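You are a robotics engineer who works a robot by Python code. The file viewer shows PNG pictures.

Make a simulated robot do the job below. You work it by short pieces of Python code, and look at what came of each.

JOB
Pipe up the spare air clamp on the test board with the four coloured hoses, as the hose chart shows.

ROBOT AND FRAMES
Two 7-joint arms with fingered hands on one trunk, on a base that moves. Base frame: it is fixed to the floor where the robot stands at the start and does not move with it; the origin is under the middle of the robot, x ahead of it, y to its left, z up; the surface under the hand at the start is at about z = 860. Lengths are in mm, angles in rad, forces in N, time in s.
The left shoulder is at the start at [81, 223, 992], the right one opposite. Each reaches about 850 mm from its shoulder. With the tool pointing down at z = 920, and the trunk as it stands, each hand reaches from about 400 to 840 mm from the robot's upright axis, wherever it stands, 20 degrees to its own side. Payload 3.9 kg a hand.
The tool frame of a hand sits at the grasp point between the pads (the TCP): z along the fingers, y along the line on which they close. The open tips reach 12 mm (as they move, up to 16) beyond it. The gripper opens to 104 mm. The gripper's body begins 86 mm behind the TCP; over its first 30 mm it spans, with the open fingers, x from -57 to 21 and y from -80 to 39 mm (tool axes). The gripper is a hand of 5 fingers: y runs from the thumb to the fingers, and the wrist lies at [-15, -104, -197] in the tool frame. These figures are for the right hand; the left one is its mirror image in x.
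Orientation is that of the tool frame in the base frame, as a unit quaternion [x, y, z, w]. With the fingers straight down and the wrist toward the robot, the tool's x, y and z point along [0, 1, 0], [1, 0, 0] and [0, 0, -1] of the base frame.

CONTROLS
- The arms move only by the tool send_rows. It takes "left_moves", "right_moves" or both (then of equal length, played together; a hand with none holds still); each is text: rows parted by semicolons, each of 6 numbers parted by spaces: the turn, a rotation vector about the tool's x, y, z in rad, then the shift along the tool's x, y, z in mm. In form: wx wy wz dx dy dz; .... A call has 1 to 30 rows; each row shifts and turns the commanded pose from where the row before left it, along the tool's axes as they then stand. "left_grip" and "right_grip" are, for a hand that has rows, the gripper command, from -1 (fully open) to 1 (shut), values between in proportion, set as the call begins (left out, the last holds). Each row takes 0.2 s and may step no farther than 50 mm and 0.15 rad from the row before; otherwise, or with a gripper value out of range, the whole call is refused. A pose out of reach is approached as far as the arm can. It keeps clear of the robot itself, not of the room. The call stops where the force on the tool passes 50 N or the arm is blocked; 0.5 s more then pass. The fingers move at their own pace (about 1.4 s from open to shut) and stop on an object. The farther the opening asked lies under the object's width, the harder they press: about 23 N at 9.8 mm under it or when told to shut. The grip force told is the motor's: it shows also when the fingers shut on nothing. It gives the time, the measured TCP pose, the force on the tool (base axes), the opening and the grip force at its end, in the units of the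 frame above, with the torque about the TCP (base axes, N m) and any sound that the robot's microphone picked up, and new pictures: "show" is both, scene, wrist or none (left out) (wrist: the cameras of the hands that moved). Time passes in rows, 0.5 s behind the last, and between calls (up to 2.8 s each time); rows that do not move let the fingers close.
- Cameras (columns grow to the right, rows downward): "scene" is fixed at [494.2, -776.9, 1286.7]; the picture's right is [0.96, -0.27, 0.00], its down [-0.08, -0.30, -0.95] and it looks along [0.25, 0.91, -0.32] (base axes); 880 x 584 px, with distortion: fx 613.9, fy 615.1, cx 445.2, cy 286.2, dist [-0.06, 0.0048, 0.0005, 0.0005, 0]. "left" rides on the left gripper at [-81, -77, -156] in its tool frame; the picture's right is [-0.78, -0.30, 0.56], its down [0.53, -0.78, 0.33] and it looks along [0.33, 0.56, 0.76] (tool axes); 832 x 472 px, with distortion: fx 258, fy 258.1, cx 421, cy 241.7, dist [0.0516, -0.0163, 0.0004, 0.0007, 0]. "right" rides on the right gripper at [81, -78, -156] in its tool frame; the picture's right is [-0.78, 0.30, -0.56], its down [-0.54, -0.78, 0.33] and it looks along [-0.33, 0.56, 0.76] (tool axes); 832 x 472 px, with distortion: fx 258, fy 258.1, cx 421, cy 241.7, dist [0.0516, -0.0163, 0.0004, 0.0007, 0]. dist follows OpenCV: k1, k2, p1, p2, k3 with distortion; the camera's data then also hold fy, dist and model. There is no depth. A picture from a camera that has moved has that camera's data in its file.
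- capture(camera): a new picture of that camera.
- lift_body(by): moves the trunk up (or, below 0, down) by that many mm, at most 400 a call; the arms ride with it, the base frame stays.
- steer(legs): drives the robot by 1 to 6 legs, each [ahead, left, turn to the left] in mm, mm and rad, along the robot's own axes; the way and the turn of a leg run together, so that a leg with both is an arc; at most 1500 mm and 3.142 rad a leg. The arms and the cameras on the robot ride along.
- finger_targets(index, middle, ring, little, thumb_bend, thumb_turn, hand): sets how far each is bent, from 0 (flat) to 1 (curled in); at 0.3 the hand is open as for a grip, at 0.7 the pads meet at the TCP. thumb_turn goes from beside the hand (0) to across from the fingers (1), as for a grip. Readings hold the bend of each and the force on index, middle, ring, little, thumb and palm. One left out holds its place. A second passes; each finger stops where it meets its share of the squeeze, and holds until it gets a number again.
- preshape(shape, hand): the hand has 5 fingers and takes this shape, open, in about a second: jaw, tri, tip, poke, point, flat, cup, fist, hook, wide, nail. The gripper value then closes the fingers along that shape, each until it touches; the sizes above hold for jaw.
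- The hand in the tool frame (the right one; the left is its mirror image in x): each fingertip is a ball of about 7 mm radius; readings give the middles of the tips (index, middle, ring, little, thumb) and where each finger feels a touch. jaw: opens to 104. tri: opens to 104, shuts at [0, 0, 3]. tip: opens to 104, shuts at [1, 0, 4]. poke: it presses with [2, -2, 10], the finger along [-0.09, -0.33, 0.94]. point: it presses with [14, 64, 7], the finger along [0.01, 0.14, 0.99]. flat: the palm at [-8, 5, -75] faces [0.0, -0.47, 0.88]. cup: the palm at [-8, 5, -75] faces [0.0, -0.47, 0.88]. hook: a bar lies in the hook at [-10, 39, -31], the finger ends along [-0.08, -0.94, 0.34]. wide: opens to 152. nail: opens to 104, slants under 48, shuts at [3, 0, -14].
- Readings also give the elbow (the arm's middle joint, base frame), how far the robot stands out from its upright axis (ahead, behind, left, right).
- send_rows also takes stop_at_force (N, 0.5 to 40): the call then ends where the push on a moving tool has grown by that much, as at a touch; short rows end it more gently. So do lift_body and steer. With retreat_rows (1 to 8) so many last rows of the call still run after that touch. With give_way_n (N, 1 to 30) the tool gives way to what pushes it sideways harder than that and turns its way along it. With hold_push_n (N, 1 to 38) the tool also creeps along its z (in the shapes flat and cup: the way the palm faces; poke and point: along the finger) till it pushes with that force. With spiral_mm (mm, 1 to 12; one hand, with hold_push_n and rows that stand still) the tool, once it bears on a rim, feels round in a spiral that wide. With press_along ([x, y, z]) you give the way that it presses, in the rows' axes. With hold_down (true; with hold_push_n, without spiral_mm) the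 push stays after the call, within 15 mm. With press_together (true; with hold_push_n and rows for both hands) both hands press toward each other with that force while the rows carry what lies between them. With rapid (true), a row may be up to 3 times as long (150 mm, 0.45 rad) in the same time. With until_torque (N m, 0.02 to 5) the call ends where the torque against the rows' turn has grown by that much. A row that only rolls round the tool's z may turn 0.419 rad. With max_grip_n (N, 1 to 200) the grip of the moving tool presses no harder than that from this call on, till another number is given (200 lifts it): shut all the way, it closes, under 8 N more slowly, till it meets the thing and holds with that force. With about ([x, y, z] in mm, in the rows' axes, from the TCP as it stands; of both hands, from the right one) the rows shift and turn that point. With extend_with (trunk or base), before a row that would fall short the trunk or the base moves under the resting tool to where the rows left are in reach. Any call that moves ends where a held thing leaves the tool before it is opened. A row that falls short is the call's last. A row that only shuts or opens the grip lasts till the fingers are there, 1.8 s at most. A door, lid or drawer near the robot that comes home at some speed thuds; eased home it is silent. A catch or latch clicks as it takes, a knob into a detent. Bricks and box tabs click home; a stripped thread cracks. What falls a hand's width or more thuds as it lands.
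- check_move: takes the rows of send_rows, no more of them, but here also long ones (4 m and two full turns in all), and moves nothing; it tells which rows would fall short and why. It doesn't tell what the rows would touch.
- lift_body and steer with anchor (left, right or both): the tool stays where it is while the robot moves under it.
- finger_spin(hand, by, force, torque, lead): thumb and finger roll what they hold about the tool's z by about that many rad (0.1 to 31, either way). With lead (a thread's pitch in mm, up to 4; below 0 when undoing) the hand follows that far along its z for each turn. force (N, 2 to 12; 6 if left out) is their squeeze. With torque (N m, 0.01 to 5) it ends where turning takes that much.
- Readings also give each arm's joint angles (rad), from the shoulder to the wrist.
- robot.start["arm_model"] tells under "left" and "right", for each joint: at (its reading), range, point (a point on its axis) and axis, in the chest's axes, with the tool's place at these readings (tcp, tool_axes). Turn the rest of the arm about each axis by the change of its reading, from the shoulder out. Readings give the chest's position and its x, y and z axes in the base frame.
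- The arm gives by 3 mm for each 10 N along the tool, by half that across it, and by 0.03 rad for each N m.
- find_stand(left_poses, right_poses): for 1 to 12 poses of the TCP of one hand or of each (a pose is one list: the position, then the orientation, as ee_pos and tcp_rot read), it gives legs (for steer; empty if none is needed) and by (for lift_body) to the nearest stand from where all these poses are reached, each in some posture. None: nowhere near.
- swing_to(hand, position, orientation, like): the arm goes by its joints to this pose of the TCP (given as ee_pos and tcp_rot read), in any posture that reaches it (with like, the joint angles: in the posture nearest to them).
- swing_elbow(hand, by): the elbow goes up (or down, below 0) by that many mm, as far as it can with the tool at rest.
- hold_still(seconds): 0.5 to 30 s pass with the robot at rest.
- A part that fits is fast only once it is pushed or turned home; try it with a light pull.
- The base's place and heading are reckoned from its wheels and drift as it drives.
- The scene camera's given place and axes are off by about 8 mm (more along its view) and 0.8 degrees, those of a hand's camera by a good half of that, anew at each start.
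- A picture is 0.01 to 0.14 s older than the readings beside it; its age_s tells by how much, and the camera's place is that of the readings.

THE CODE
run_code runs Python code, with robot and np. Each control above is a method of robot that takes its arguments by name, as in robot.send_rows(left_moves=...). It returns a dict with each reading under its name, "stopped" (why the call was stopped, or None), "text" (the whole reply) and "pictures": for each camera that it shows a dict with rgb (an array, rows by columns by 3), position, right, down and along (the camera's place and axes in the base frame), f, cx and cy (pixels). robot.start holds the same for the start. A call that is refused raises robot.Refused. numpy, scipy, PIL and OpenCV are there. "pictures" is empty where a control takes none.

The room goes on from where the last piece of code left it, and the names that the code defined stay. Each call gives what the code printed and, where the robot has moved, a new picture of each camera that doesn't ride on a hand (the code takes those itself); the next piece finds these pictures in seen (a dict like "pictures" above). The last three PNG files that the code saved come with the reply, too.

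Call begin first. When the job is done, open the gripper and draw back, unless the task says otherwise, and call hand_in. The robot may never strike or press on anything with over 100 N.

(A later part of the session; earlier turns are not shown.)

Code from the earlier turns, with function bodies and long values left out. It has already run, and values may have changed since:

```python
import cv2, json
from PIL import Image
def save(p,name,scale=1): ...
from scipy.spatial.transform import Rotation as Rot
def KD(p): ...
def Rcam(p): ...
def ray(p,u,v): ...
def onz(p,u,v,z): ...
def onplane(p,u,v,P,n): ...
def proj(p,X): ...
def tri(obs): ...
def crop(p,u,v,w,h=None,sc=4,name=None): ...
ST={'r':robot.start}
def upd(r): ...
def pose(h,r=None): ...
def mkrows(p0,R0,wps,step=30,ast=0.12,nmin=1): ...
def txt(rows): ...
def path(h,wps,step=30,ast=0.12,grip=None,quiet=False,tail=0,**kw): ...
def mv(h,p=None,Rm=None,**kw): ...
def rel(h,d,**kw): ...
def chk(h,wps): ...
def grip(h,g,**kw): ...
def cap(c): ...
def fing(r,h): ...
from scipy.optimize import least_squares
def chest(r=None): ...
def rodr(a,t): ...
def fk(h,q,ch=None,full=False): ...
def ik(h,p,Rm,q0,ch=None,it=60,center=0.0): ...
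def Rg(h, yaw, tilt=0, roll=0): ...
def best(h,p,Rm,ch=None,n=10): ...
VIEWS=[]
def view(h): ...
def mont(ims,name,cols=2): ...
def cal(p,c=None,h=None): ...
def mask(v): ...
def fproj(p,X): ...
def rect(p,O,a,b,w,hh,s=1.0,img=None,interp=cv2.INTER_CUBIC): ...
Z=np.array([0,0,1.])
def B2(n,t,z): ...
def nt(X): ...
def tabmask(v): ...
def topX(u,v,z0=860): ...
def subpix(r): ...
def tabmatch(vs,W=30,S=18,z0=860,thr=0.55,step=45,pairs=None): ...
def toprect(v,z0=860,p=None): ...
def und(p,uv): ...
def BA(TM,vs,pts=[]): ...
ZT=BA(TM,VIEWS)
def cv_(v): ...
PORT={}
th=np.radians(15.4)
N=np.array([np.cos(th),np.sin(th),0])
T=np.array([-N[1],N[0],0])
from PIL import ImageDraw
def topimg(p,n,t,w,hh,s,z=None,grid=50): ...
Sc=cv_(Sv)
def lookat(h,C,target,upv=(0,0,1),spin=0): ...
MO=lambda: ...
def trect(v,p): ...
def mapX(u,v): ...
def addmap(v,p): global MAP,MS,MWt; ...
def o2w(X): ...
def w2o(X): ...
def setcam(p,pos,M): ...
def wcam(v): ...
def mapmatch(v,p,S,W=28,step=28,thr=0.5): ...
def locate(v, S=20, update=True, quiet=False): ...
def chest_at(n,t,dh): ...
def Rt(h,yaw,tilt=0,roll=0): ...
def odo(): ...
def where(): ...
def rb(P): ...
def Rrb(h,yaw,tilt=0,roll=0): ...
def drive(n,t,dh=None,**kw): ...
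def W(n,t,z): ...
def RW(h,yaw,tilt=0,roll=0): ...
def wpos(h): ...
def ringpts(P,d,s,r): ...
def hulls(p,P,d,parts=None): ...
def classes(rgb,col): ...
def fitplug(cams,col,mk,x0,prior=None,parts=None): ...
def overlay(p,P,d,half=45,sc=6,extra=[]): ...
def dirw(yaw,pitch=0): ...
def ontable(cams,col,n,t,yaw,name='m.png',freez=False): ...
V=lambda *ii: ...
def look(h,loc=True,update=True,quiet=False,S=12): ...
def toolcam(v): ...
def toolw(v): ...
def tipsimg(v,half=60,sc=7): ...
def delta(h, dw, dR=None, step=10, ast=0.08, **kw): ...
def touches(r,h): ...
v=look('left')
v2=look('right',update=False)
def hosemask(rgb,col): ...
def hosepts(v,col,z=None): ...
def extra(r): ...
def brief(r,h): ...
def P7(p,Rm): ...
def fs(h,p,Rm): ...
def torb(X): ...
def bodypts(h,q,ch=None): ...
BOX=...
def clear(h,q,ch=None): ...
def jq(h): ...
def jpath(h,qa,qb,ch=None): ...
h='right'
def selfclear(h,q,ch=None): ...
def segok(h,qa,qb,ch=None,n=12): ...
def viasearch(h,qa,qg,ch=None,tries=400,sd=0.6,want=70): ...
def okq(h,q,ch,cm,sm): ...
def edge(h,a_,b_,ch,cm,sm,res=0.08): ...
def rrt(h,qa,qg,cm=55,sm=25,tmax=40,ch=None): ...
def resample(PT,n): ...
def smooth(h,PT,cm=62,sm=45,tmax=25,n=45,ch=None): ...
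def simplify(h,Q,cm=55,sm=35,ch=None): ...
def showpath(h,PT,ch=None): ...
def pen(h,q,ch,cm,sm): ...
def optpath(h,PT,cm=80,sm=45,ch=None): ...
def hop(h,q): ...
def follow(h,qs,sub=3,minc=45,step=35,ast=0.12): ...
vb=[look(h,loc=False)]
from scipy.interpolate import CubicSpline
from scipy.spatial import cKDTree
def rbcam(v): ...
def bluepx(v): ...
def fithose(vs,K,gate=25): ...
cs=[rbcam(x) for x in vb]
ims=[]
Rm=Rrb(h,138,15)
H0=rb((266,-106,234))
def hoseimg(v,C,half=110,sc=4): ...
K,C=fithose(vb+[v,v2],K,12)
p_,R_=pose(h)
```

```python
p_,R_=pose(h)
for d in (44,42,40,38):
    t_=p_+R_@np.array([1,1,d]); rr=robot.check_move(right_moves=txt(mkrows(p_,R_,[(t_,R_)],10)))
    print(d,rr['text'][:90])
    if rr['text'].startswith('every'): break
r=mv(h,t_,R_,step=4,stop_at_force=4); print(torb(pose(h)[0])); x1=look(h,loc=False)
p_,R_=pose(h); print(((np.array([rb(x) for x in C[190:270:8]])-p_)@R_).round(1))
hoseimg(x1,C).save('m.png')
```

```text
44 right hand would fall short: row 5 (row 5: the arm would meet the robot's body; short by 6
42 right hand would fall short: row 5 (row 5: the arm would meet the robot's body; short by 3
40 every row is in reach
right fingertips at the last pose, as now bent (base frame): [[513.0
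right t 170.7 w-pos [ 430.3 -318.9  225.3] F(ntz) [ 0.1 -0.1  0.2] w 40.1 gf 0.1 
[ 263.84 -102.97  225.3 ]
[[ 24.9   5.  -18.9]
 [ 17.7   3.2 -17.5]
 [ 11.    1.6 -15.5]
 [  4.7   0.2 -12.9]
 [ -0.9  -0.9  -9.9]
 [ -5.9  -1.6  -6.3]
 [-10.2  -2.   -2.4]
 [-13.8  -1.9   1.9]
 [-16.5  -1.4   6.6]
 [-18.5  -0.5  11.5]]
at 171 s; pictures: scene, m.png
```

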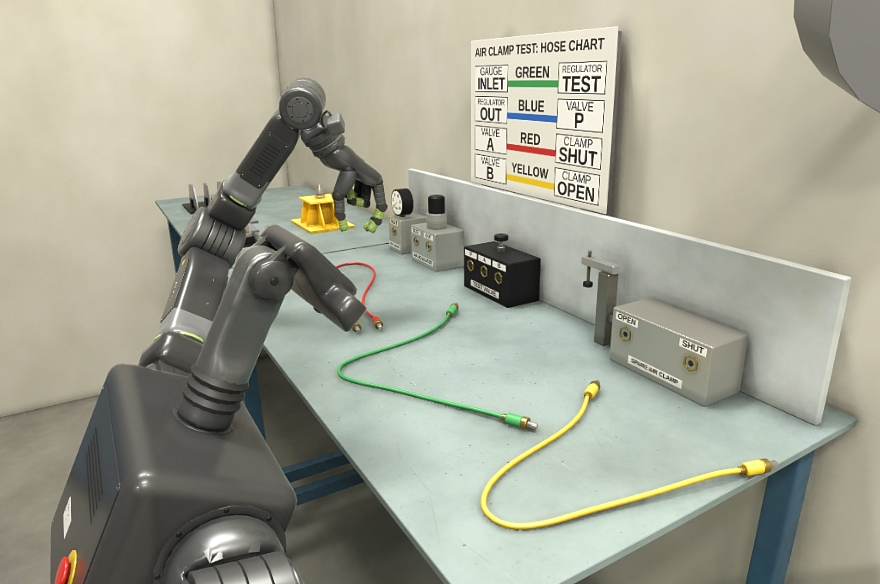

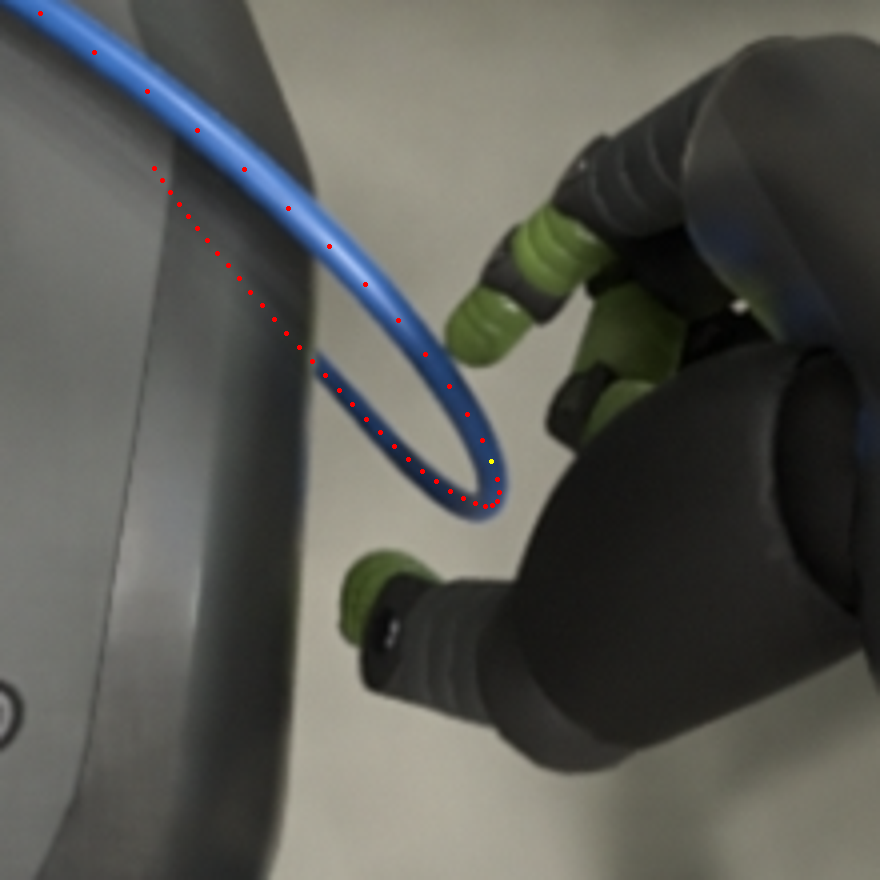

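```python
r=grip(h,1.0,max_grip_n=10); brief(r,h); fing(r,h); touches(r,h); x2=look(h,loc=False)
r=delta(h,Z*12,step=3,tail=1); fing(r,h); touches(r,h); x3=look(h,loc=False)
mont([hoseimg(x2,C,90,4),hoseimg(x3,C,90,4)],'m.png')
```

```text
right t 173.3 w-pos [ 430.6 -318.8  225.4] F(ntz) [-0.4 -1.1  0.3] w 0.2 gf 1.8 
  tips [[1.8, 4.5, 4.0], [-8.7, -4.2, -46.5], [-24.7, -6.7, -55.0], [-36.7, -7.5, -61.7], [0.3, -6.9, 4.2]] bend [0.68, 0.93, 0.95, 0.96, 0.7, 1.0] ff [0.0, 0.0, 0.0, 0.0, 0.1, 0.0] w 0.2
right t 175.5 w-pos [ 430.2 -319.1  238. ] F(ntz) [-0.9  0.6  0.1] w 0.2 gf 10.1 
  tips [[2.5, 2.1, 4.1], [-8.7, -2.7, -58.8], [-25.0, -4.0, -65.6], [-37.0, -5.3, -70.8], [-0.6, -4.9, 2.4]] bend [0.71, 1.0, 1.0, 1.0, 0.7, 1.0] ff [0.1, 0.0, 0.0, 0.1, 0.0, 0.0] w 0.2
at 176 s; pictures: scene, m.png
```

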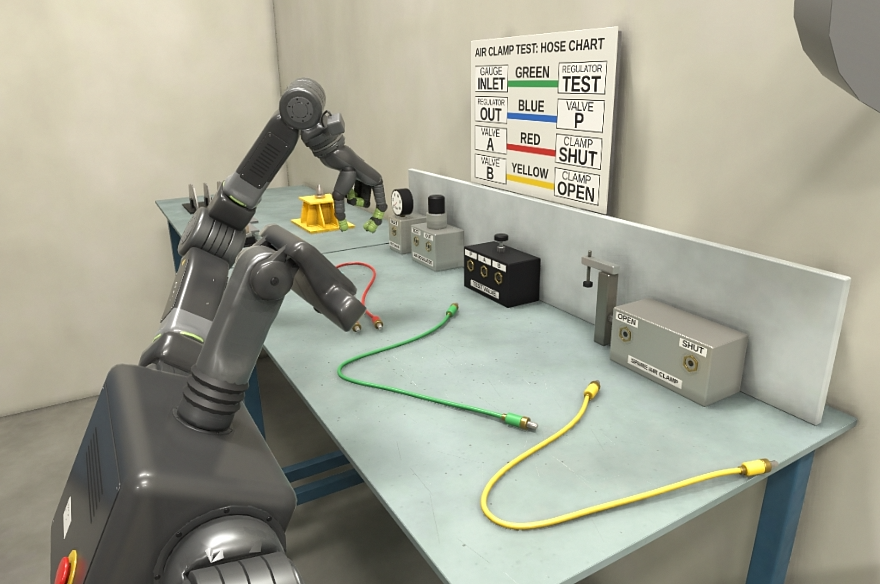

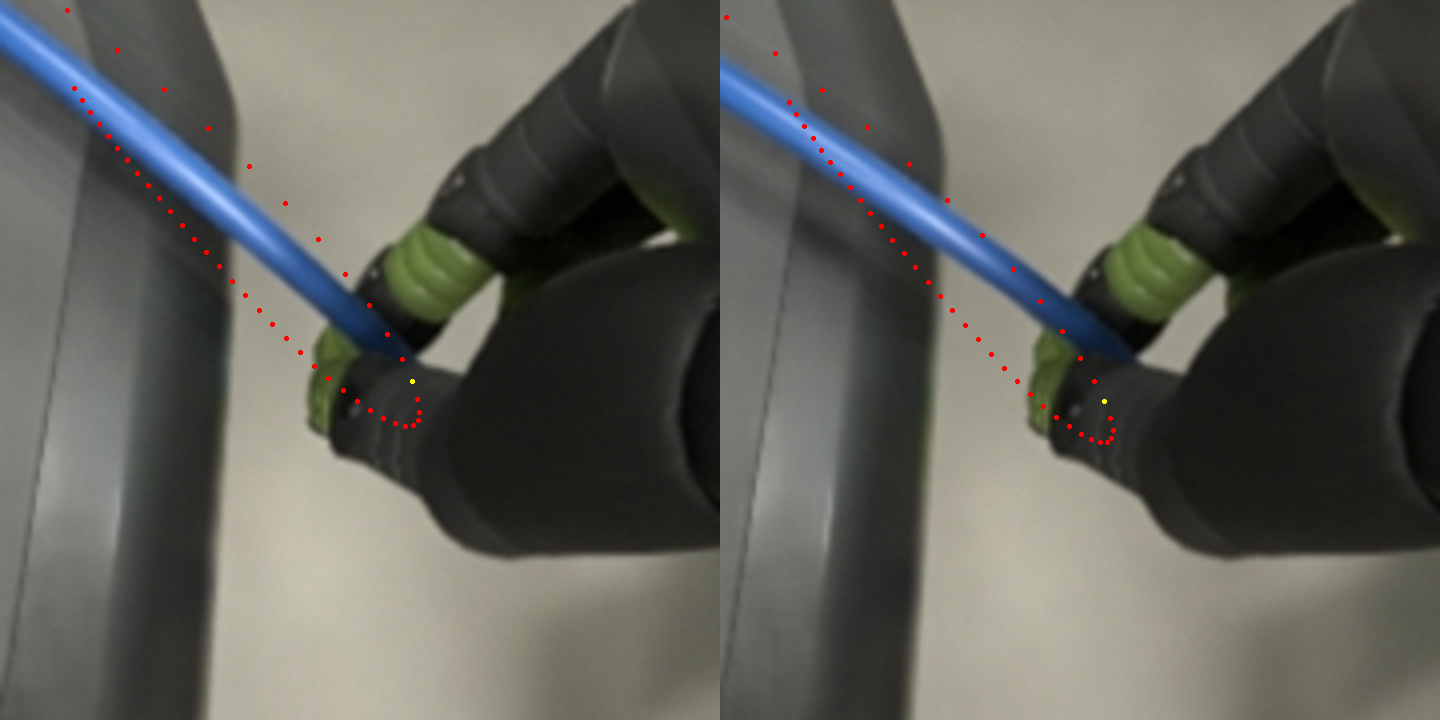

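```python
xs=[]
for P in ((262,-98,300),(255,-90,400),(245,-90,500)):
    r=mv(h,rb(P),Rrb(h,135,10),step=8,ast=0.03,tail=1); print(torb(pose(h)[0]),clear(h,jq(h))); xs.append(look(h,loc=False))
    if r['stopped'] or extra(r): break
fing(r,h); mont(xs,'m.png')
```

```text
right t 178.1 w-pos [ 429.7 -314.9  300.1] F(ntz) [ 0.5  0.9 -0.4] w 0.2 gf 10.2 
[263.19 -98.95 300.1 ] (64, 1, 1)
right t 181.9 w-pos [ 420.8 -306.1  399.5] F(ntz) [ 0.2  0.1 -0.6] w 0.2 gf 10.0 
[254.36 -90.05 399.5 ] (75, 1, 1)
right t 184.2 w-pos [ 416.9 -305.   432.8] F(ntz) [-0.1 -0.6 -0.6] w 0.2 gf 9.8 ['right hand out of reach, approached as far as the arm can: row 5 (row 5: joint 4 at its end (1 is at the shoulder); short by 6.0 mm and 0.0 rad)']
[250.51 -88.97 432.8 ] (79, 1, 1)
  tips [[2.5, 2.1, 4.1], [-8.7, -2.7, -58.8], [-24.6, -3.9, -64.7], [-37.0, -5.3, -70.8], [-0.6, -4.9, 2.4]] bend [0.71, 1.0, 1.0, 1.0, 0.7, 1.0] ff [0.1, 0.0, 0.1, 0.1, 0.0, 0.1] w 0.2
at 185 s; pictures: scene, m.png
```

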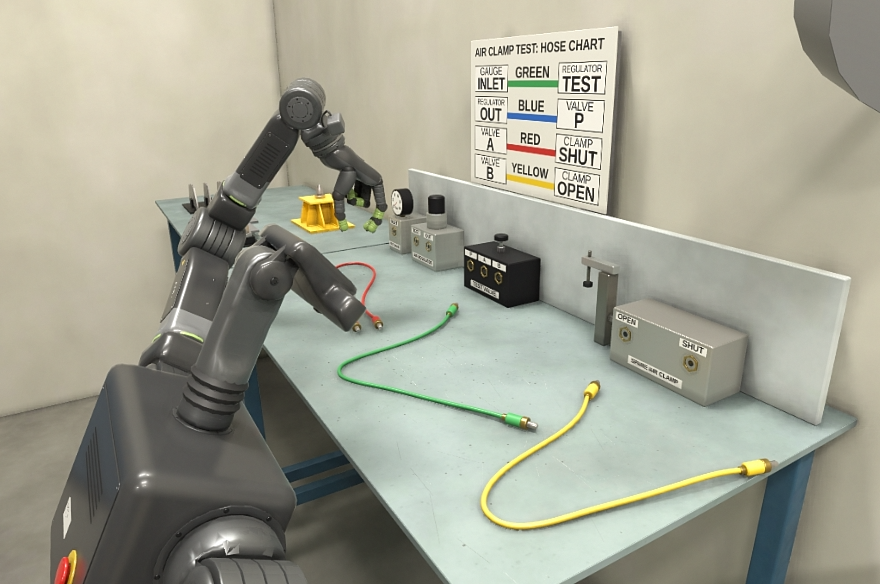

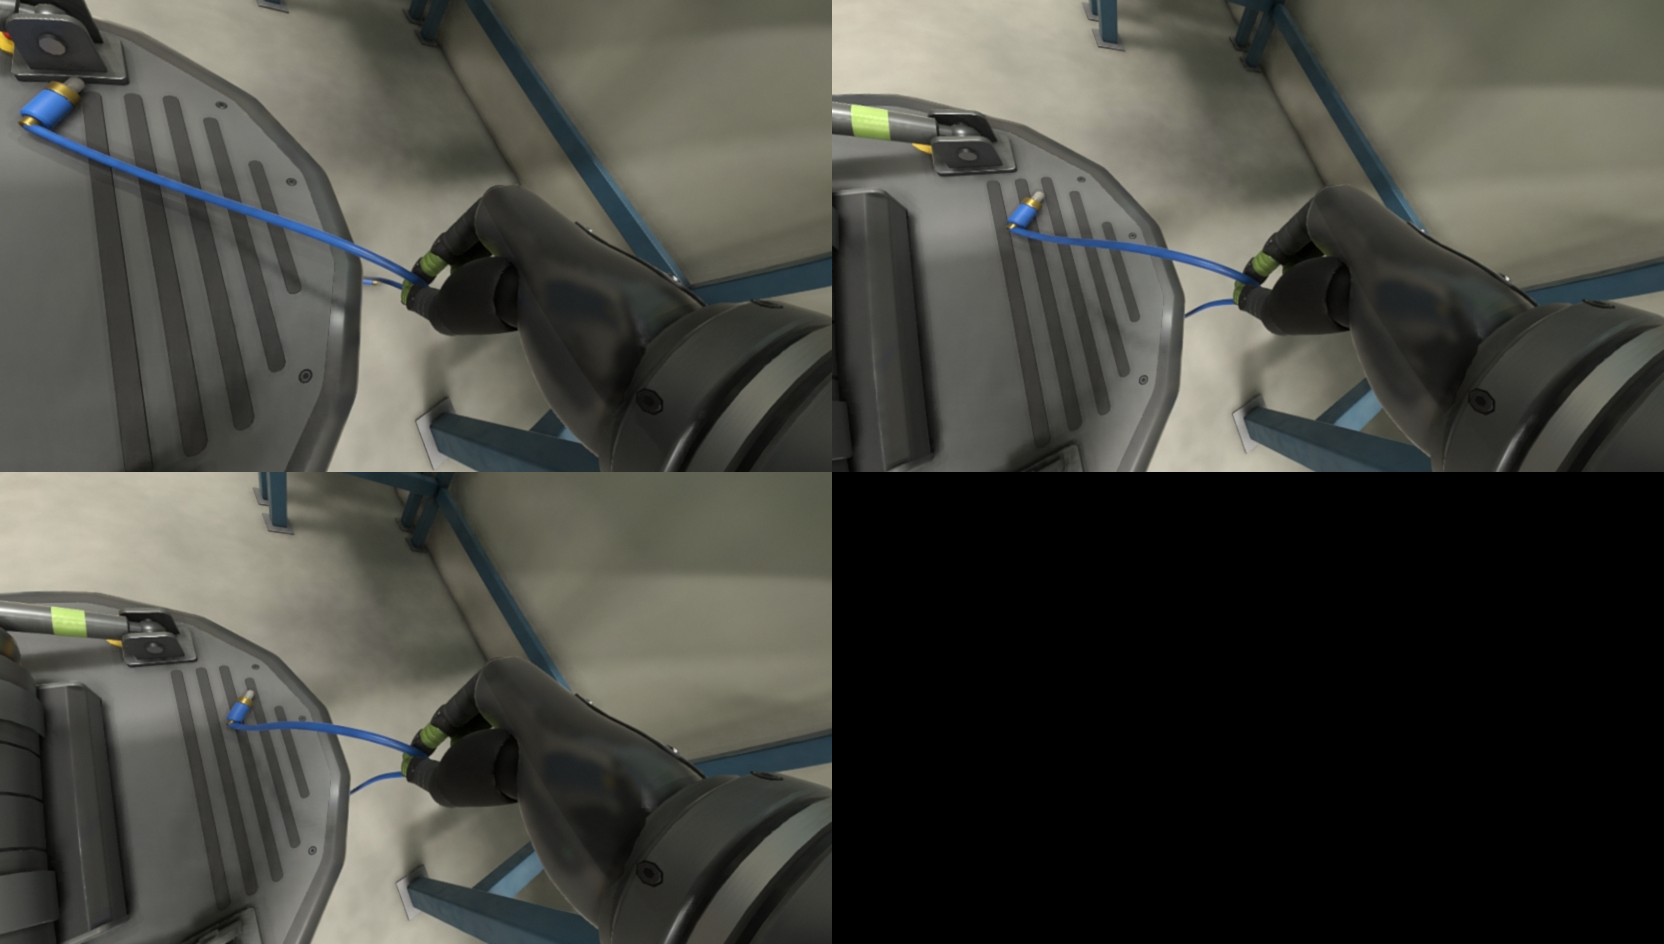

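```python
for x,uv in zip(xs,((28,122),(1012-832,228),(231,723-472))):
    X=onz(rbcam(x),*uv,258); P=torb(x['tcp']); print(X,'chord',np.linalg.norm(X-P))
xs=[]
for b in (70,70,70):
    r=upd(robot.lift_body(by=b)); print(r['time'],extra(r),torb(pose(h)[0]),clear(h,jq(h)),jq(h),'L',clear('left',jq('left'))); xs.append(look(h,loc=False))
    if r['stopped']: break
mont(xs,'m.png')
```

```text
[ 77.04  92.81 258.  ] chord 270.46833940454144
[113.68  65.69 258.  ] chord 253.17128921463706
[144.58  46.14 258.  ] chord 244.97054205682767
186.7 [] [250.85 -88.86 501.2 ] (78, 1, 1) [-0.01  0.76 -0.7   2.37  0.33 -0.93  0.23] L (138, 0, 0)
189.1 [] [250.09 -90.1  572.  ] (69, 0, 1) [ 0.    0.76 -0.73  2.27  0.42 -0.91  0.21] L (211, 0, 0)
191.5 [] [250.91 -89.4  641.8 ] (40, 0, 2) [ 0.02  0.75 -0.78  2.2   0.49 -0.89  0.21] L (285, 0, 0)
at 192 s; pictures: scene, m.png
```

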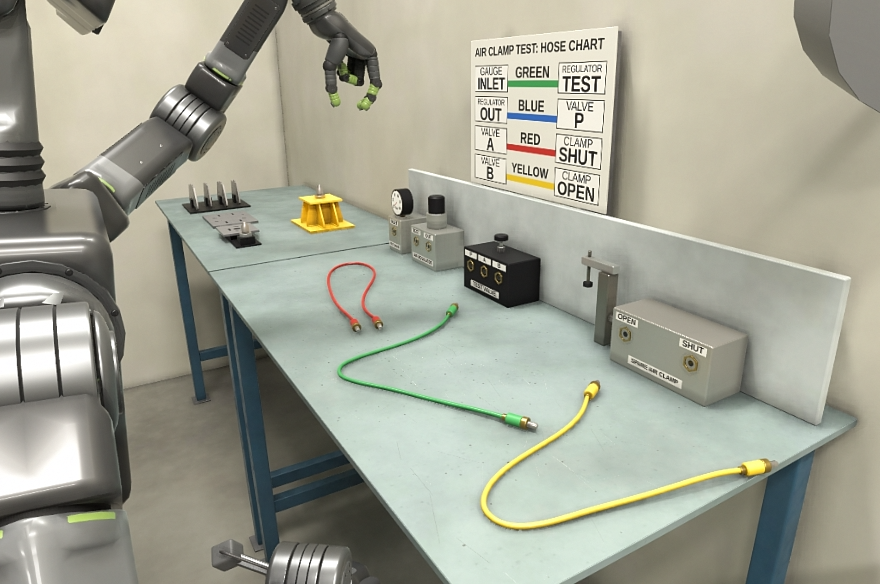

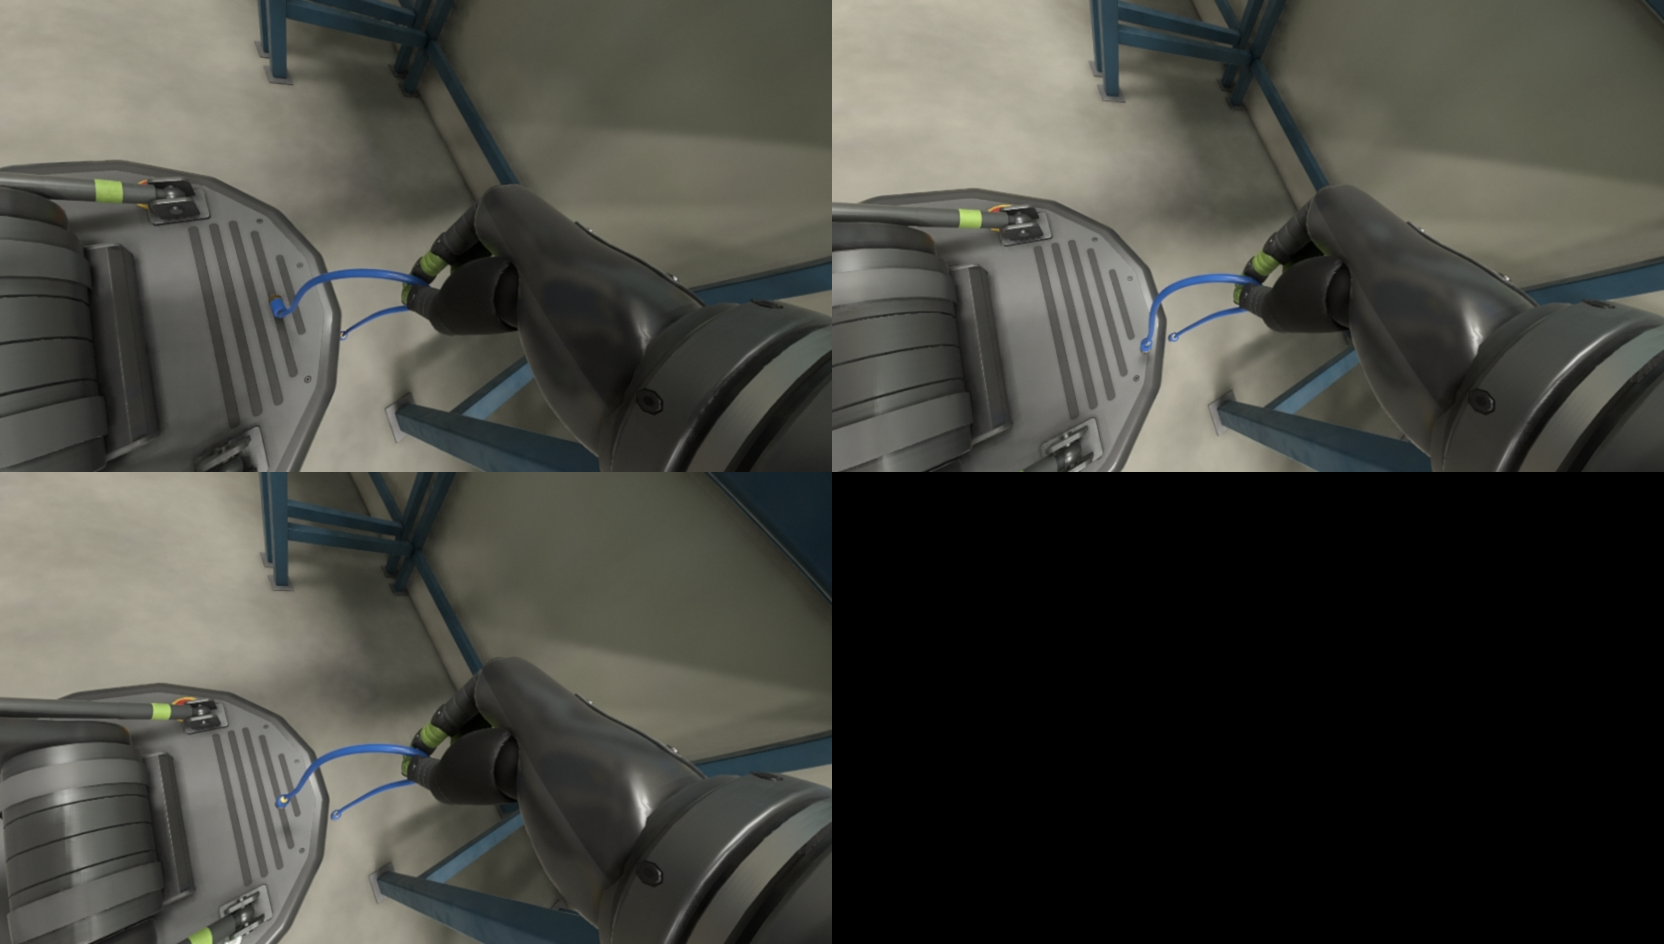

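```python
for n_,uv in dict(yfix1=(311,233),yfix2=(354,226),yfix3=(291,221),blk1=(237,248),blk2=(262,244)).items(): print(n_,nt(onz(Sc,*uv,ZT)).round())
print('plate',nt(onz(Sc,222,238,ZT+30)).round(),nt(onz(Sc,258,234,ZT+30)).round())
print('board top',tri([(Sc,410,170),(cv_(VIEWS[9]),210,517-472)])[0]@np.array([N,T,Z]).T)
print(ST['r']['trunk travel left (down, up)'])
chk(h,[(rb((420,-200,680)),Rrb(h,115,5)),(rb((560,-220,900)),Rrb(h,100,5)),(rb((580,-200,1100)),Rrb(h,90,10)),(rb((600,-150,1280)),Rrb(h,90,10))])
x=look(h,loc=False); save(x,'r.png')
```

```text
yfix1 [814. 831. 863.]
yfix2 [955. 843. 863.]
yfix3 [ 814. 1024.  863.]
blk1 [589. 782. 863.]
blk2 [658. 786. 863.]
plate [555. 794. 893.] [649. 783. 893.]
board top [1014.05  573.86 1059.76]
[-225.0, 166.0]
every row is in reach
right fingertips at the last pose, as now bent (base frame): [[843.0, -146.0, 1276.0], [843.0, -169.0, 1336.0], [847.0, -185.0, 1339.0], [849.0, -198.0, 1343.0], [837.0, -150.0, 1276.0]]
at 196 s; pictures: scene, r.png
```

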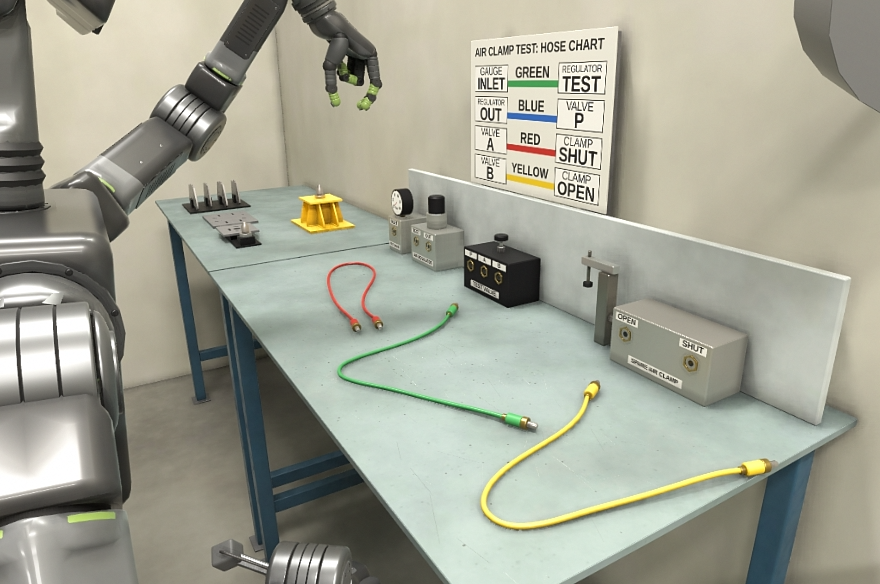

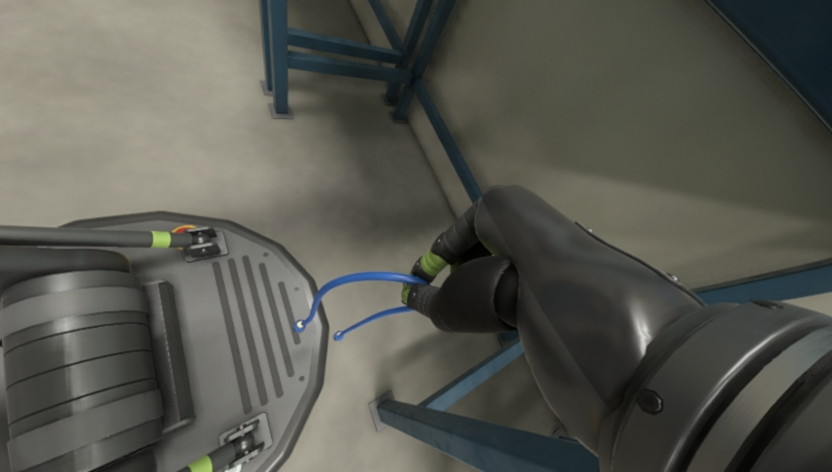

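```python
r=drive(-80,-216,stop_at_force=25); print(extra(r))
wps=[(rb((400,-260,720)),Rrb(h,115,5)),(rb((440,-300,900)),Rrb(h,100,5)),(rb((450,-280,1100)),Rrb(h,90,10)),(rb((470,-230,1290)),Rrb(h,85,15))]
rr=chk(h,wps); xs=[]
if rr['text'].startswith('every'):
    for w_ in wps:
        r=path(h,[w_],step=16,ast=0.05); print(jq(h),clear(h,jq(h)))
        if r['stopped'] or extra(r): break
x=look(h); save(x,'r.png')
```

```text
drive None now (array([ -88.89, -218.72]), np.float64(0.06720605216874342)) t 205.2
[]
every row is in reach
right fingertips at the last pose, as now bent (base frame): [[492.0, -331.0, 1287.0], [491.0, -359.0, 1344.0], [493.0, -376.0, 1346.0], [494.0, -389.0, 1349.0], [485.0, -334.0, 1287.0]]
right t 209.9 w-pos [ 310.8 -478.5  720.6] F(ntz) [-0.7  0.1 -0.4] w 0.2 gf 9.8 
[ 0.17  1.07 -0.46  2.09  0.86 -0.87  0.3 ] (102, 0, 4)
right t 212.9 w-pos [ 353.  -518.4  899.9] F(ntz) [-0.1 -0.4 -0.9] w 0.2 gf 10.2 
[ 0.55  1.18 -0.29  2.18  1.12 -1.32  0.56] (79, 0, 4)
right t 216.1 w-pos [ 361.5 -498.3 1099.4] F(ntz) [ 0.1  0.1 -0.7] w 0.2 gf 10.3 
[ 1.42  1.04 -0.55  2.01  1.38 -1.81  0.83] (148, 8, 1)
right t 220.2 w-pos [ 381.1 -447.8 1290.7] F(ntz) [ 0.4  0.2 -0.2] w 0.2 gf 9.8 
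[ 2.24  0.8  -1.11  1.49  1.58 -1.85  0.93] (123, 8, 0)
locate n 196 shift [3.02 1.95] yaw deg -0.09 noise [ 0.01  0.01  0.64  0.1   0.08 -0.  ] res px 0.07
at 221 s; pictures: scene, r.png
```

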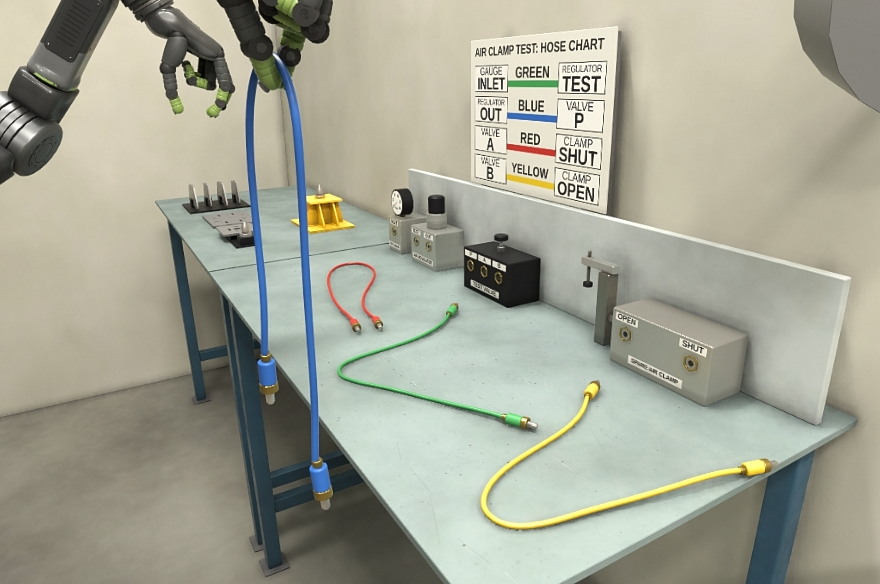

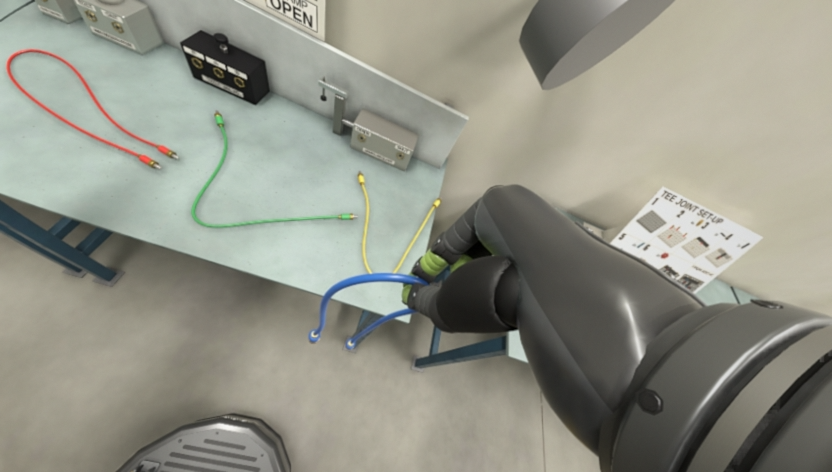

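```python
print('tips z',[onplane(Sc,u_,v_,o2w(pose('right')[0]),T)[2] for u_,v_ in((326,511),(271,405))])
c0,C0=chest(); p_,a_=odo(); CHrel=(rodr(Z,-a_)@(c0-p_),rodr(Z,-a_)@C0); print(CHrel[0])
def chest_st(n,t,dh=0,rel_=None):
    rel_=rel_ or CHrel; Rz=rodr(Z,th+np.radians(dh)); return B2(n,t,0)+Rz@rel_[0],Rz@rel_[1]
for st in ((240,-200),(260,-200),(280,-200),(260,-260),(260,-120)):
    ch=chest_st(*st); print(st)
    for lab,P,Rm,q0_ in (('pick',B2(640,87,872),Rt('left',-100,0),[2.1,1.1,-1.3,2.2,1.5,-1.5,0.6]),('ins',PORT['A']-N*15,Rt('left',0,0),[2.1,0.4,-1.8,0.8,1.2,-1.8,1.8]),('pre',PORT['A']-N*80,Rt('left',0,0),[2.1,0.4,-1.8,0.8,1.2,-1.8,1.8])):
        q,e,m,pts=ik('left',P,Rm,q0_,ch,center=0.3); print('   ',lab,'err %.3f marg %.2f'%(e,m),q,nt(pts[3]).round())
```

```text
tips z [np.float64(936.5362517873758), np.float64(1050.3543028790054)]
[   1.58    0.09 1109.8 ]
(240, -200)
    pick err 0.000 marg 0.17 [ 1.23  1.43 -1.25  2.35  0.97 -1.06  0.86] [ 337.  344. 1085.]
    ins err 0.000 marg 0.25 [ 1.69  0.2  -1.6   0.5   0.98 -1.76  1.81] [ 603.   67. 1113.]
    pre err 0.000 marg 0.21 [ 1.85  0.46 -1.9   1.12  1.3  -1.8   2.16] [ 576.  152. 1155.]
(260, -200)
    pick err 0.000 marg 0.10 [ 1.2   1.49 -1.25  2.41  0.95 -1.05  0.89] [ 341.  347. 1092.]
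    ins err 0.000 marg 0.23 [ 1.75  0.31 -1.76  0.76  1.15 -1.78  1.95] [ 615.  105. 1128.]
    pre err 0.000 marg 0.21 [ 1.89  0.51 -1.94  1.25  1.33 -1.8   2.23] [ 587.  167. 1163.]
(280, -200)
    pick err 0.000 marg 0.04 [ 1.18  1.54 -1.25  2.47  0.94 -1.04  0.92] [ 344.  349. 1099.]
    ins err 0.000 marg 0.22 [ 1.8   0.39 -1.84  0.94  1.23 -1.79  2.06] [ 626.  129. 1141.]
    pre err 0.000 marg 0.20 [ 1.92  0.56 -1.96  1.36  1.36 -1.81  2.29] [ 598.  180. 1171.]
(260, -260)
    pick err 0.000 marg 0.20 [ 1.18  1.65 -1.25  2.31  1.1  -0.87  0.66] [ 293.  290. 1116.]
    ins err 0.000 marg 0.26 [ 1.73  0.41 -1.7   0.75  1.07 -1.74  1.86] [ 605.   76. 1122.]
    pre err 0.000 marg 0.22 [ 1.85  0.63 -1.88  1.24  1.23 -1.79  2.12] [ 569.  142. 1152.]
(260, -120)
    pick err 0.000 marg 0.04 [ 1.32  1.2  -1.36  2.47  0.83 -1.31  1.15] [ 427.  401. 1064.]
    ins err 0.000 marg 0.18 [ 1.75  0.13 -1.77  0.66  1.19 -1.82  2.02] [ 624.  127. 1128.]
    pre err 0.000 marg 0.19 [ 1.91  0.32 -1.98  1.19  1.45 -1.81  2.34] [ 607.  190. 1173.]
at 221 s; pictures: none, as the robot has not moved
```

```python
mv('left',rb((400,340,1180)),Rrb('left',-100,0))
r=mv('right',rb((500,-40,1290)),Rrb('right',85,15),step=15); print(jq('right'),torb(r['right_elbow']))
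r=drive(258,-215,stop_at_force=25); print(extra(r),clear('left',jq('left')),clear('right',jq('right')))
h='left'; v=look(h,S=20)
r=mv(h,W(640,110,ZT+90),RW(h,-100,0),grip=0.47,tail=1); v=look(h); print(where(),jq(h))
rp=ontable([v['w']]+V(8,7),'red',639.7,87,-99.7,'m.png',True)
save(v,'l.png')
```

```text
left t 225.8 w-pos [ 313.9  122.5 1180.3] F(ntz) [-0.7 -0.6 -0.1] w 34.6 gf 0.0 
right t 229.3 w-pos [ 416.3 -256.1 1289.4] F(ntz) [ 0.1  0.2 -1.3] w 0.2 gf 10.0 
[ 2.29  0.35 -1.22  1.3   1.5  -1.75  1.18] [ 295.68 -314.97 1292.3 ]
drive None now (array([ 262.84, -209.71]), np.float64(0.4345129275286223)) t 236.8
[] (235, 0, 0) (95, 7, 1)
locate n 234 shift [ 0.16 -3.02] yaw deg -0.21 noise [ 0.   -0.01 -0.43  0.08 -0.14 -0.01] res px 0.05
left t 240.7 w-pos [639.3 109.7 953.1] F(ntz) [-0.6  0.6 -0.7] w 26.6 gf 0.1 
locate n 126 shift [-0.4  -1.58] yaw deg 0.00 noise [-0.   -0.01  1.67 -0.08  0.04  0.  ] res px 0.06
(array([ 260.19, -213.03]), np.float64(0.22985590728464117)) [ 1.65  1.59 -1.35  2.37  1.33 -1.18  0.66]
red centre n,t [639.23  87.61] yaw -97.8 [ -0.02 -10.18]
at 242 s; pictures: scene, m.png, l.png
```

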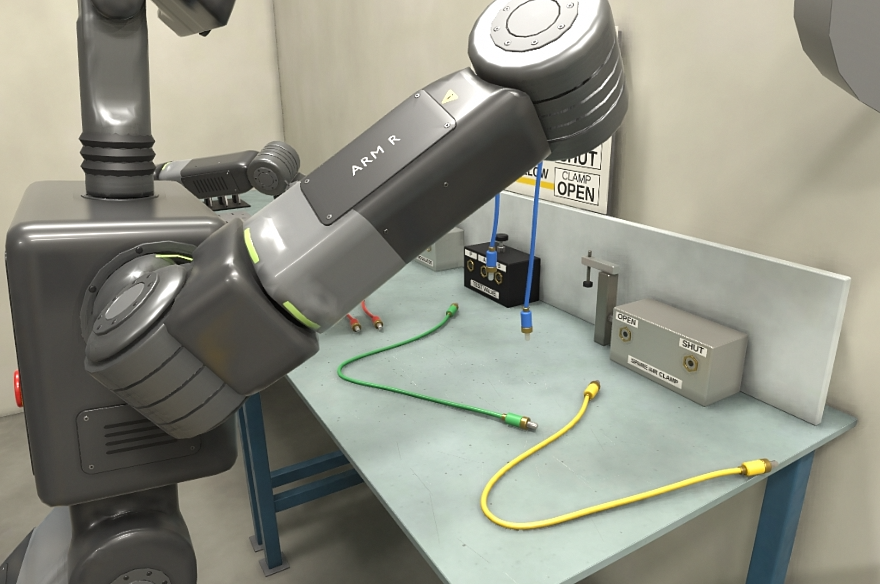

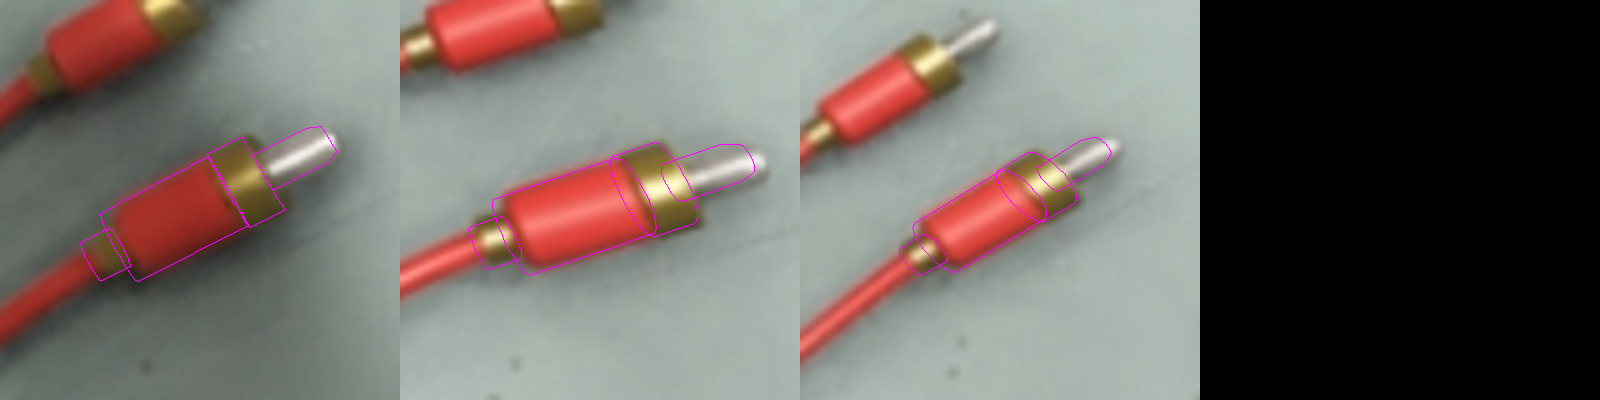

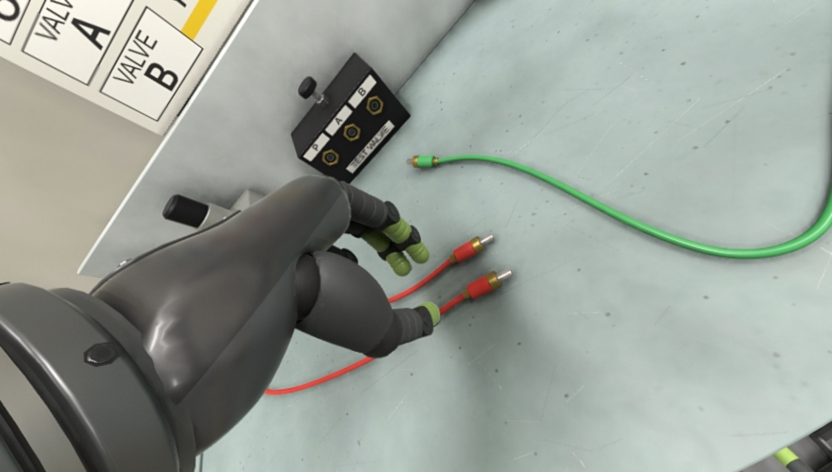

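```python
def inhand(v,col,x0=None,free=False):
    h=v['h']; sg=1 if h=='right' else -1; c=toolcam(v); c['rgb']=v['rgb']; tp=v['tips']
    y0=(tp[:2,1].mean()+tp[4,1])/2
    def mk(x):
        a,b=np.radians(x[3]*3),np.radians(x[4]*3); d=np.array([sg*np.cos(a)*np.cos(b),np.sin(a)*np.cos(b),np.sin(b)]); return np.array([0,x[1],x[2]])+d*x[0],d
    x=fitplug([c],col,mk,x0 if x0 is not None else [18,y0,3.5,0,0],prior=lambda x:np.array([(x[1]-y0)*3,x[3]*2,x[4]*0.3,(x[2]-3.5)*0.1]))
    return x,mk(x),c
def showhand(v,col,name=None):
    x,(P,d),c=inhand(v,col); print('  inhand ahead %.1f y %.1f z %.1f yaw %.1f pitch(down+) %.1f'%(x[0],x[1],x[2],x[3]*3,x[4]*3),'tip',P+d*13)
    im=overlay(c,P,d,half=40,sc=5)
    if name: im.save(name)
    return im
def servo(h,Pw_t,Rw_t,n=2,tol=0.7,step=10,**kw):
    for i in range(n):
        v=look(h,quiet=True); Pw,Rw=toolw(v); dR=Rw_t@Rw.T; e=Pw_t-Pw; ea=np.degrees(Rot.from_matrix(dR).magnitude())
        if np.linalg.norm(e)<tol and ea<0.6: break
        delta(h,e,dR,step=step,tail=1,quiet=True,**kw)
    else:
        v=look(h,quiet=True); Pw,Rw=toolw(v)
    print('servo err ntz',nt(Pw_t-Pw).round(1)); return v
def down_and_close(h,force=12,push=3):
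    r=delta(h,-Z*16,step=1.5,stop_at_force=2.5); fing(r,h)
    r=upd(robot.send_rows(**{h+'_moves':'0 0 0 0 0 0; 0 0 0 0 0 0; 0 0 0 0 0 0'},hold_push_n=push)); brief(r,h); print('  ff',r[h+'_finger forces'])
    r=grip(h,1.0,max_grip_n=force,hold_push_n=push); brief(r,h); fing(r,h); touches(r,h); return r
n,t,yaw=639.7,87,-100
tgt=B2(n,t,ZT)-dirw(yaw)*2.5-N*0.5
r=mv(h,w2o(tgt+Z*40),RW(h,yaw,0),grip=0.56,step=15,tail=1)
v=servo(h,tgt+Z*22,Rt(h,yaw,0)); print(v['tips'][[0,1,4]])
down_and_close(h); v1=look(h,quiet=True); print(nt(toolw(v1)[0]))
r=delta(h,Z*10,step=3,tail=1); touches(r,h); v2_=look(h,quiet=True)
r=upd(robot.hold_still(seconds=5)); fing(r,h); touches(r,h); v3_=look(h,quiet=True)
mont([showhand(x,'red') for x in (v1,v2_,v3_)],'m.png',3)
```

```text
left t 246.7 w-pos [639.9  89.9 903.6] F(ntz) [ 0.1  0.2 -0.4] w 22.8 gf 0.0 
servo err ntz [ 0.3 -0.2 -0.1]
[[ -8.9  18.4   4.3]
 [  9.   17.9   3.7]
 [  0.6 -18.5   2.5]]
left t 251.8 w-pos [640.9  87.4 872.7] F(ntz) [-0.2 -0.5  1.5] w 23.6 gf 0.1 ["stopped in row 10 (left hand): the force on the tool changed by as much as was asked; the commanded pose now lies on the row's line, as far along as the tool got"]
  tips [[-8.9, 18.4, 4.3], [9.4, 18.3, 3.8], [25.4, -7.4, -54.4], [35.6, -8.3, -62.2], [0.6, -18.5, 2.5]] bend [0.62, 0.62, 0.95, 0.96, 0.61, 1.0] ff [0.0, 0.1, 0.1, 0.1, 0.8, 0.0] w 23.6
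left t 252.6 w-pos [642.2  88.5 871.9] F(ntz) [-1.2  0.3  4.8] w 21.1 gf 0.0 
  ff [0.0, 0.0, 0.1, 0.0, 4.4, 0.0]
left t 254.1 w-pos [641.4  89.1 871.4] F(ntz) [ 0.  -0.7  1.1] w 10.9 gf 12.0 
  tips [[-9.5, 11.4, 4.3], [8.0, 13.5, 3.2], [25.2, -7.6, -61.2], [36.0, -7.3, -67.4], [0.1, -12.1, 3.2]] bend [0.66, 0.66, 0.99, 1.0, 0.66, 1.0] ff [6.1, 5.0, 0.0, 0.0, 11.9, 0.0] w 10.9
   left_touch [[-9.2, 6.7, 4.0], [9.1, 8.3, 3.2], None, None, [-1.5, -8.0, 3.8]]
[640.41  89.17 872.59]
left t 255.9 w-pos [640.4  88.6 880.6] F(ntz) [ 0.4 -0.  -0.8] w 11.0 gf 12.0 
   left_touch [[-8.7, 7.2, 3.7], [8.9, 7.7, 3.8], None, None, [0.2, -7.6, 2.7]]
  tips [[-9.5, 11.4, 4.3], [9.2, 12.2, 3.5], [25.1, -3.4, -66.1], [37.1, -6.2, -69.8], [0.0, -13.0, 3.0]] bend [0.67, 0.66, 1.0, 1.0, 0.66, 1.0] ff [5.6, 5.8, 0.1, 0.0, 11.2, 0.1] w 11.0
   left_touch [[-9.7, 6.7, 3.9], [9.7, 7.3, 2.4], None, None, [-0.2, -7.0, 3.1]]
  inhand ahead 18.4 y -0.2 z 2.2 yaw -2.0 pitch(down+) 0.8 tip [-31.36  -1.23   2.63]
  inhand ahead 18.5 y -0.2 z 2.1 yaw -1.8 pitch(down+) 1.4 tip [-31.53  -1.2    2.83]
  inhand ahead 18.9 y -0.9 z 1.3 yaw -1.7 pitch(down+) 0.6 tip [-31.85  -1.85   1.58]
at 261 s; pictures: scene, m.png
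```

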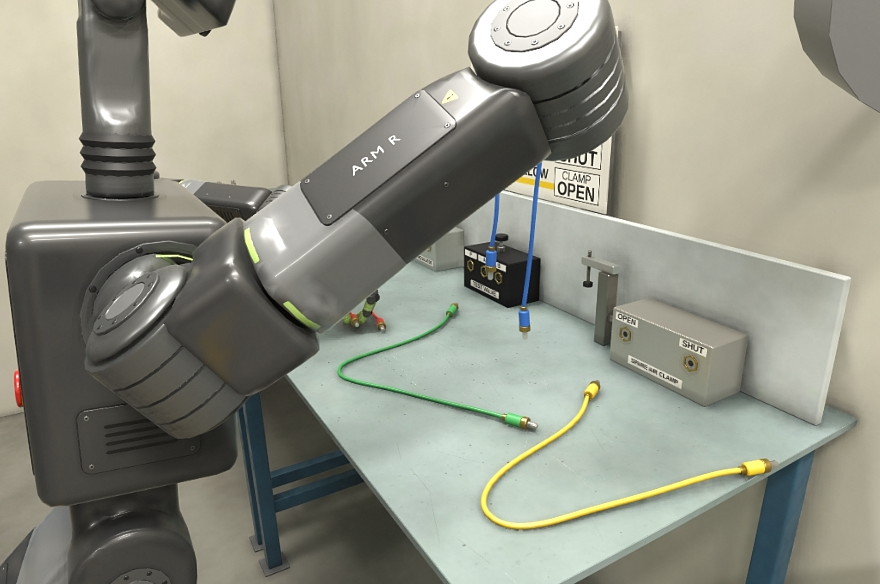

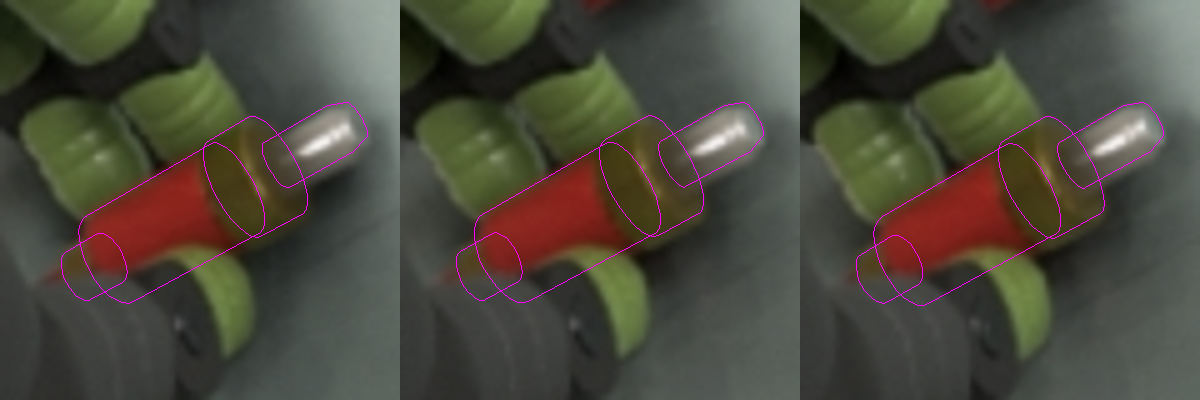

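```python
PT_={'INLET':508,'TEST':391,'OUT':330.3,'P':150.6,'A':100.7,'B':51.0,'OPEN':-278.5,'SHUT':-398}
PW={k:B2(927.7,t_,ZT+55) for k,t_ in PT_.items()}
wps=[(W(660,100,ZT+50),RW(h,-90,0)),(W(760,105,ZT+62),RW(h,-40,0)),(W(850,101,ZT+58),RW(h,0,0))]
chk(h,wps)
r=path(h,wps,step=14,ast=0.07,tail=1); fing(r,h); touches(r,h); print(jq(h),clear(h,jq(h)))
v=look(h); sv=dict(cap('scene')); sv['h']='scene'
mont([showhand(v,'red'),crop(sv,470,280,100,100,4)],'m.png'); save(v,'l.png',1.3)
```

```text
every row is in reach
left fingertips at the last pose, as now bent (base frame): [[797.0, 335.0, 918.0], [779.0, 332.0, 919.0], [769.0, 311.0, 988.0], [757.0, 306.0, 992.0], [795.0, 309.0, 919.0]]
left t 267.8 w-pos [849.4 100.8 921.4] F(ntz) [-0.1 -0.4 -0.6] w 10.4 gf 12.4 
  tips [[-9.6, 11.2, 4.0], [9.2, 12.2, 3.5], [25.1, -3.4, -66.1], [37.1, -6.2, -69.8], [0.0, -13.0, 3.0]] bend [0.67, 0.66, 1.0, 1.0, 0.66, 1.0] ff [5.6, 5.4, 0.0, 0.1, 10.9, 0.0] w 10.4
   left_touch [[-10.4, 6.0, 4.3], [10.3, 8.0, 3.8], None, None, [0.3, -8.8, 2.8]]
[ 1.76  0.57 -1.67  1.26  1.13 -1.94  2.16] (37, 0, 5)
locate n 56 shift [-3.86 -1.78] yaw deg -0.00 noise [-0.02 -0.01  1.06  0.25  0.15 -0.  ] res px 0.09
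  inhand ahead 17.7 y -0.7 z 3.5 yaw -3.9 pitch(down+) -2.3 tip [-30.61  -2.79   2.32]
at 268 s; pictures: scene, m.png, l.png
```

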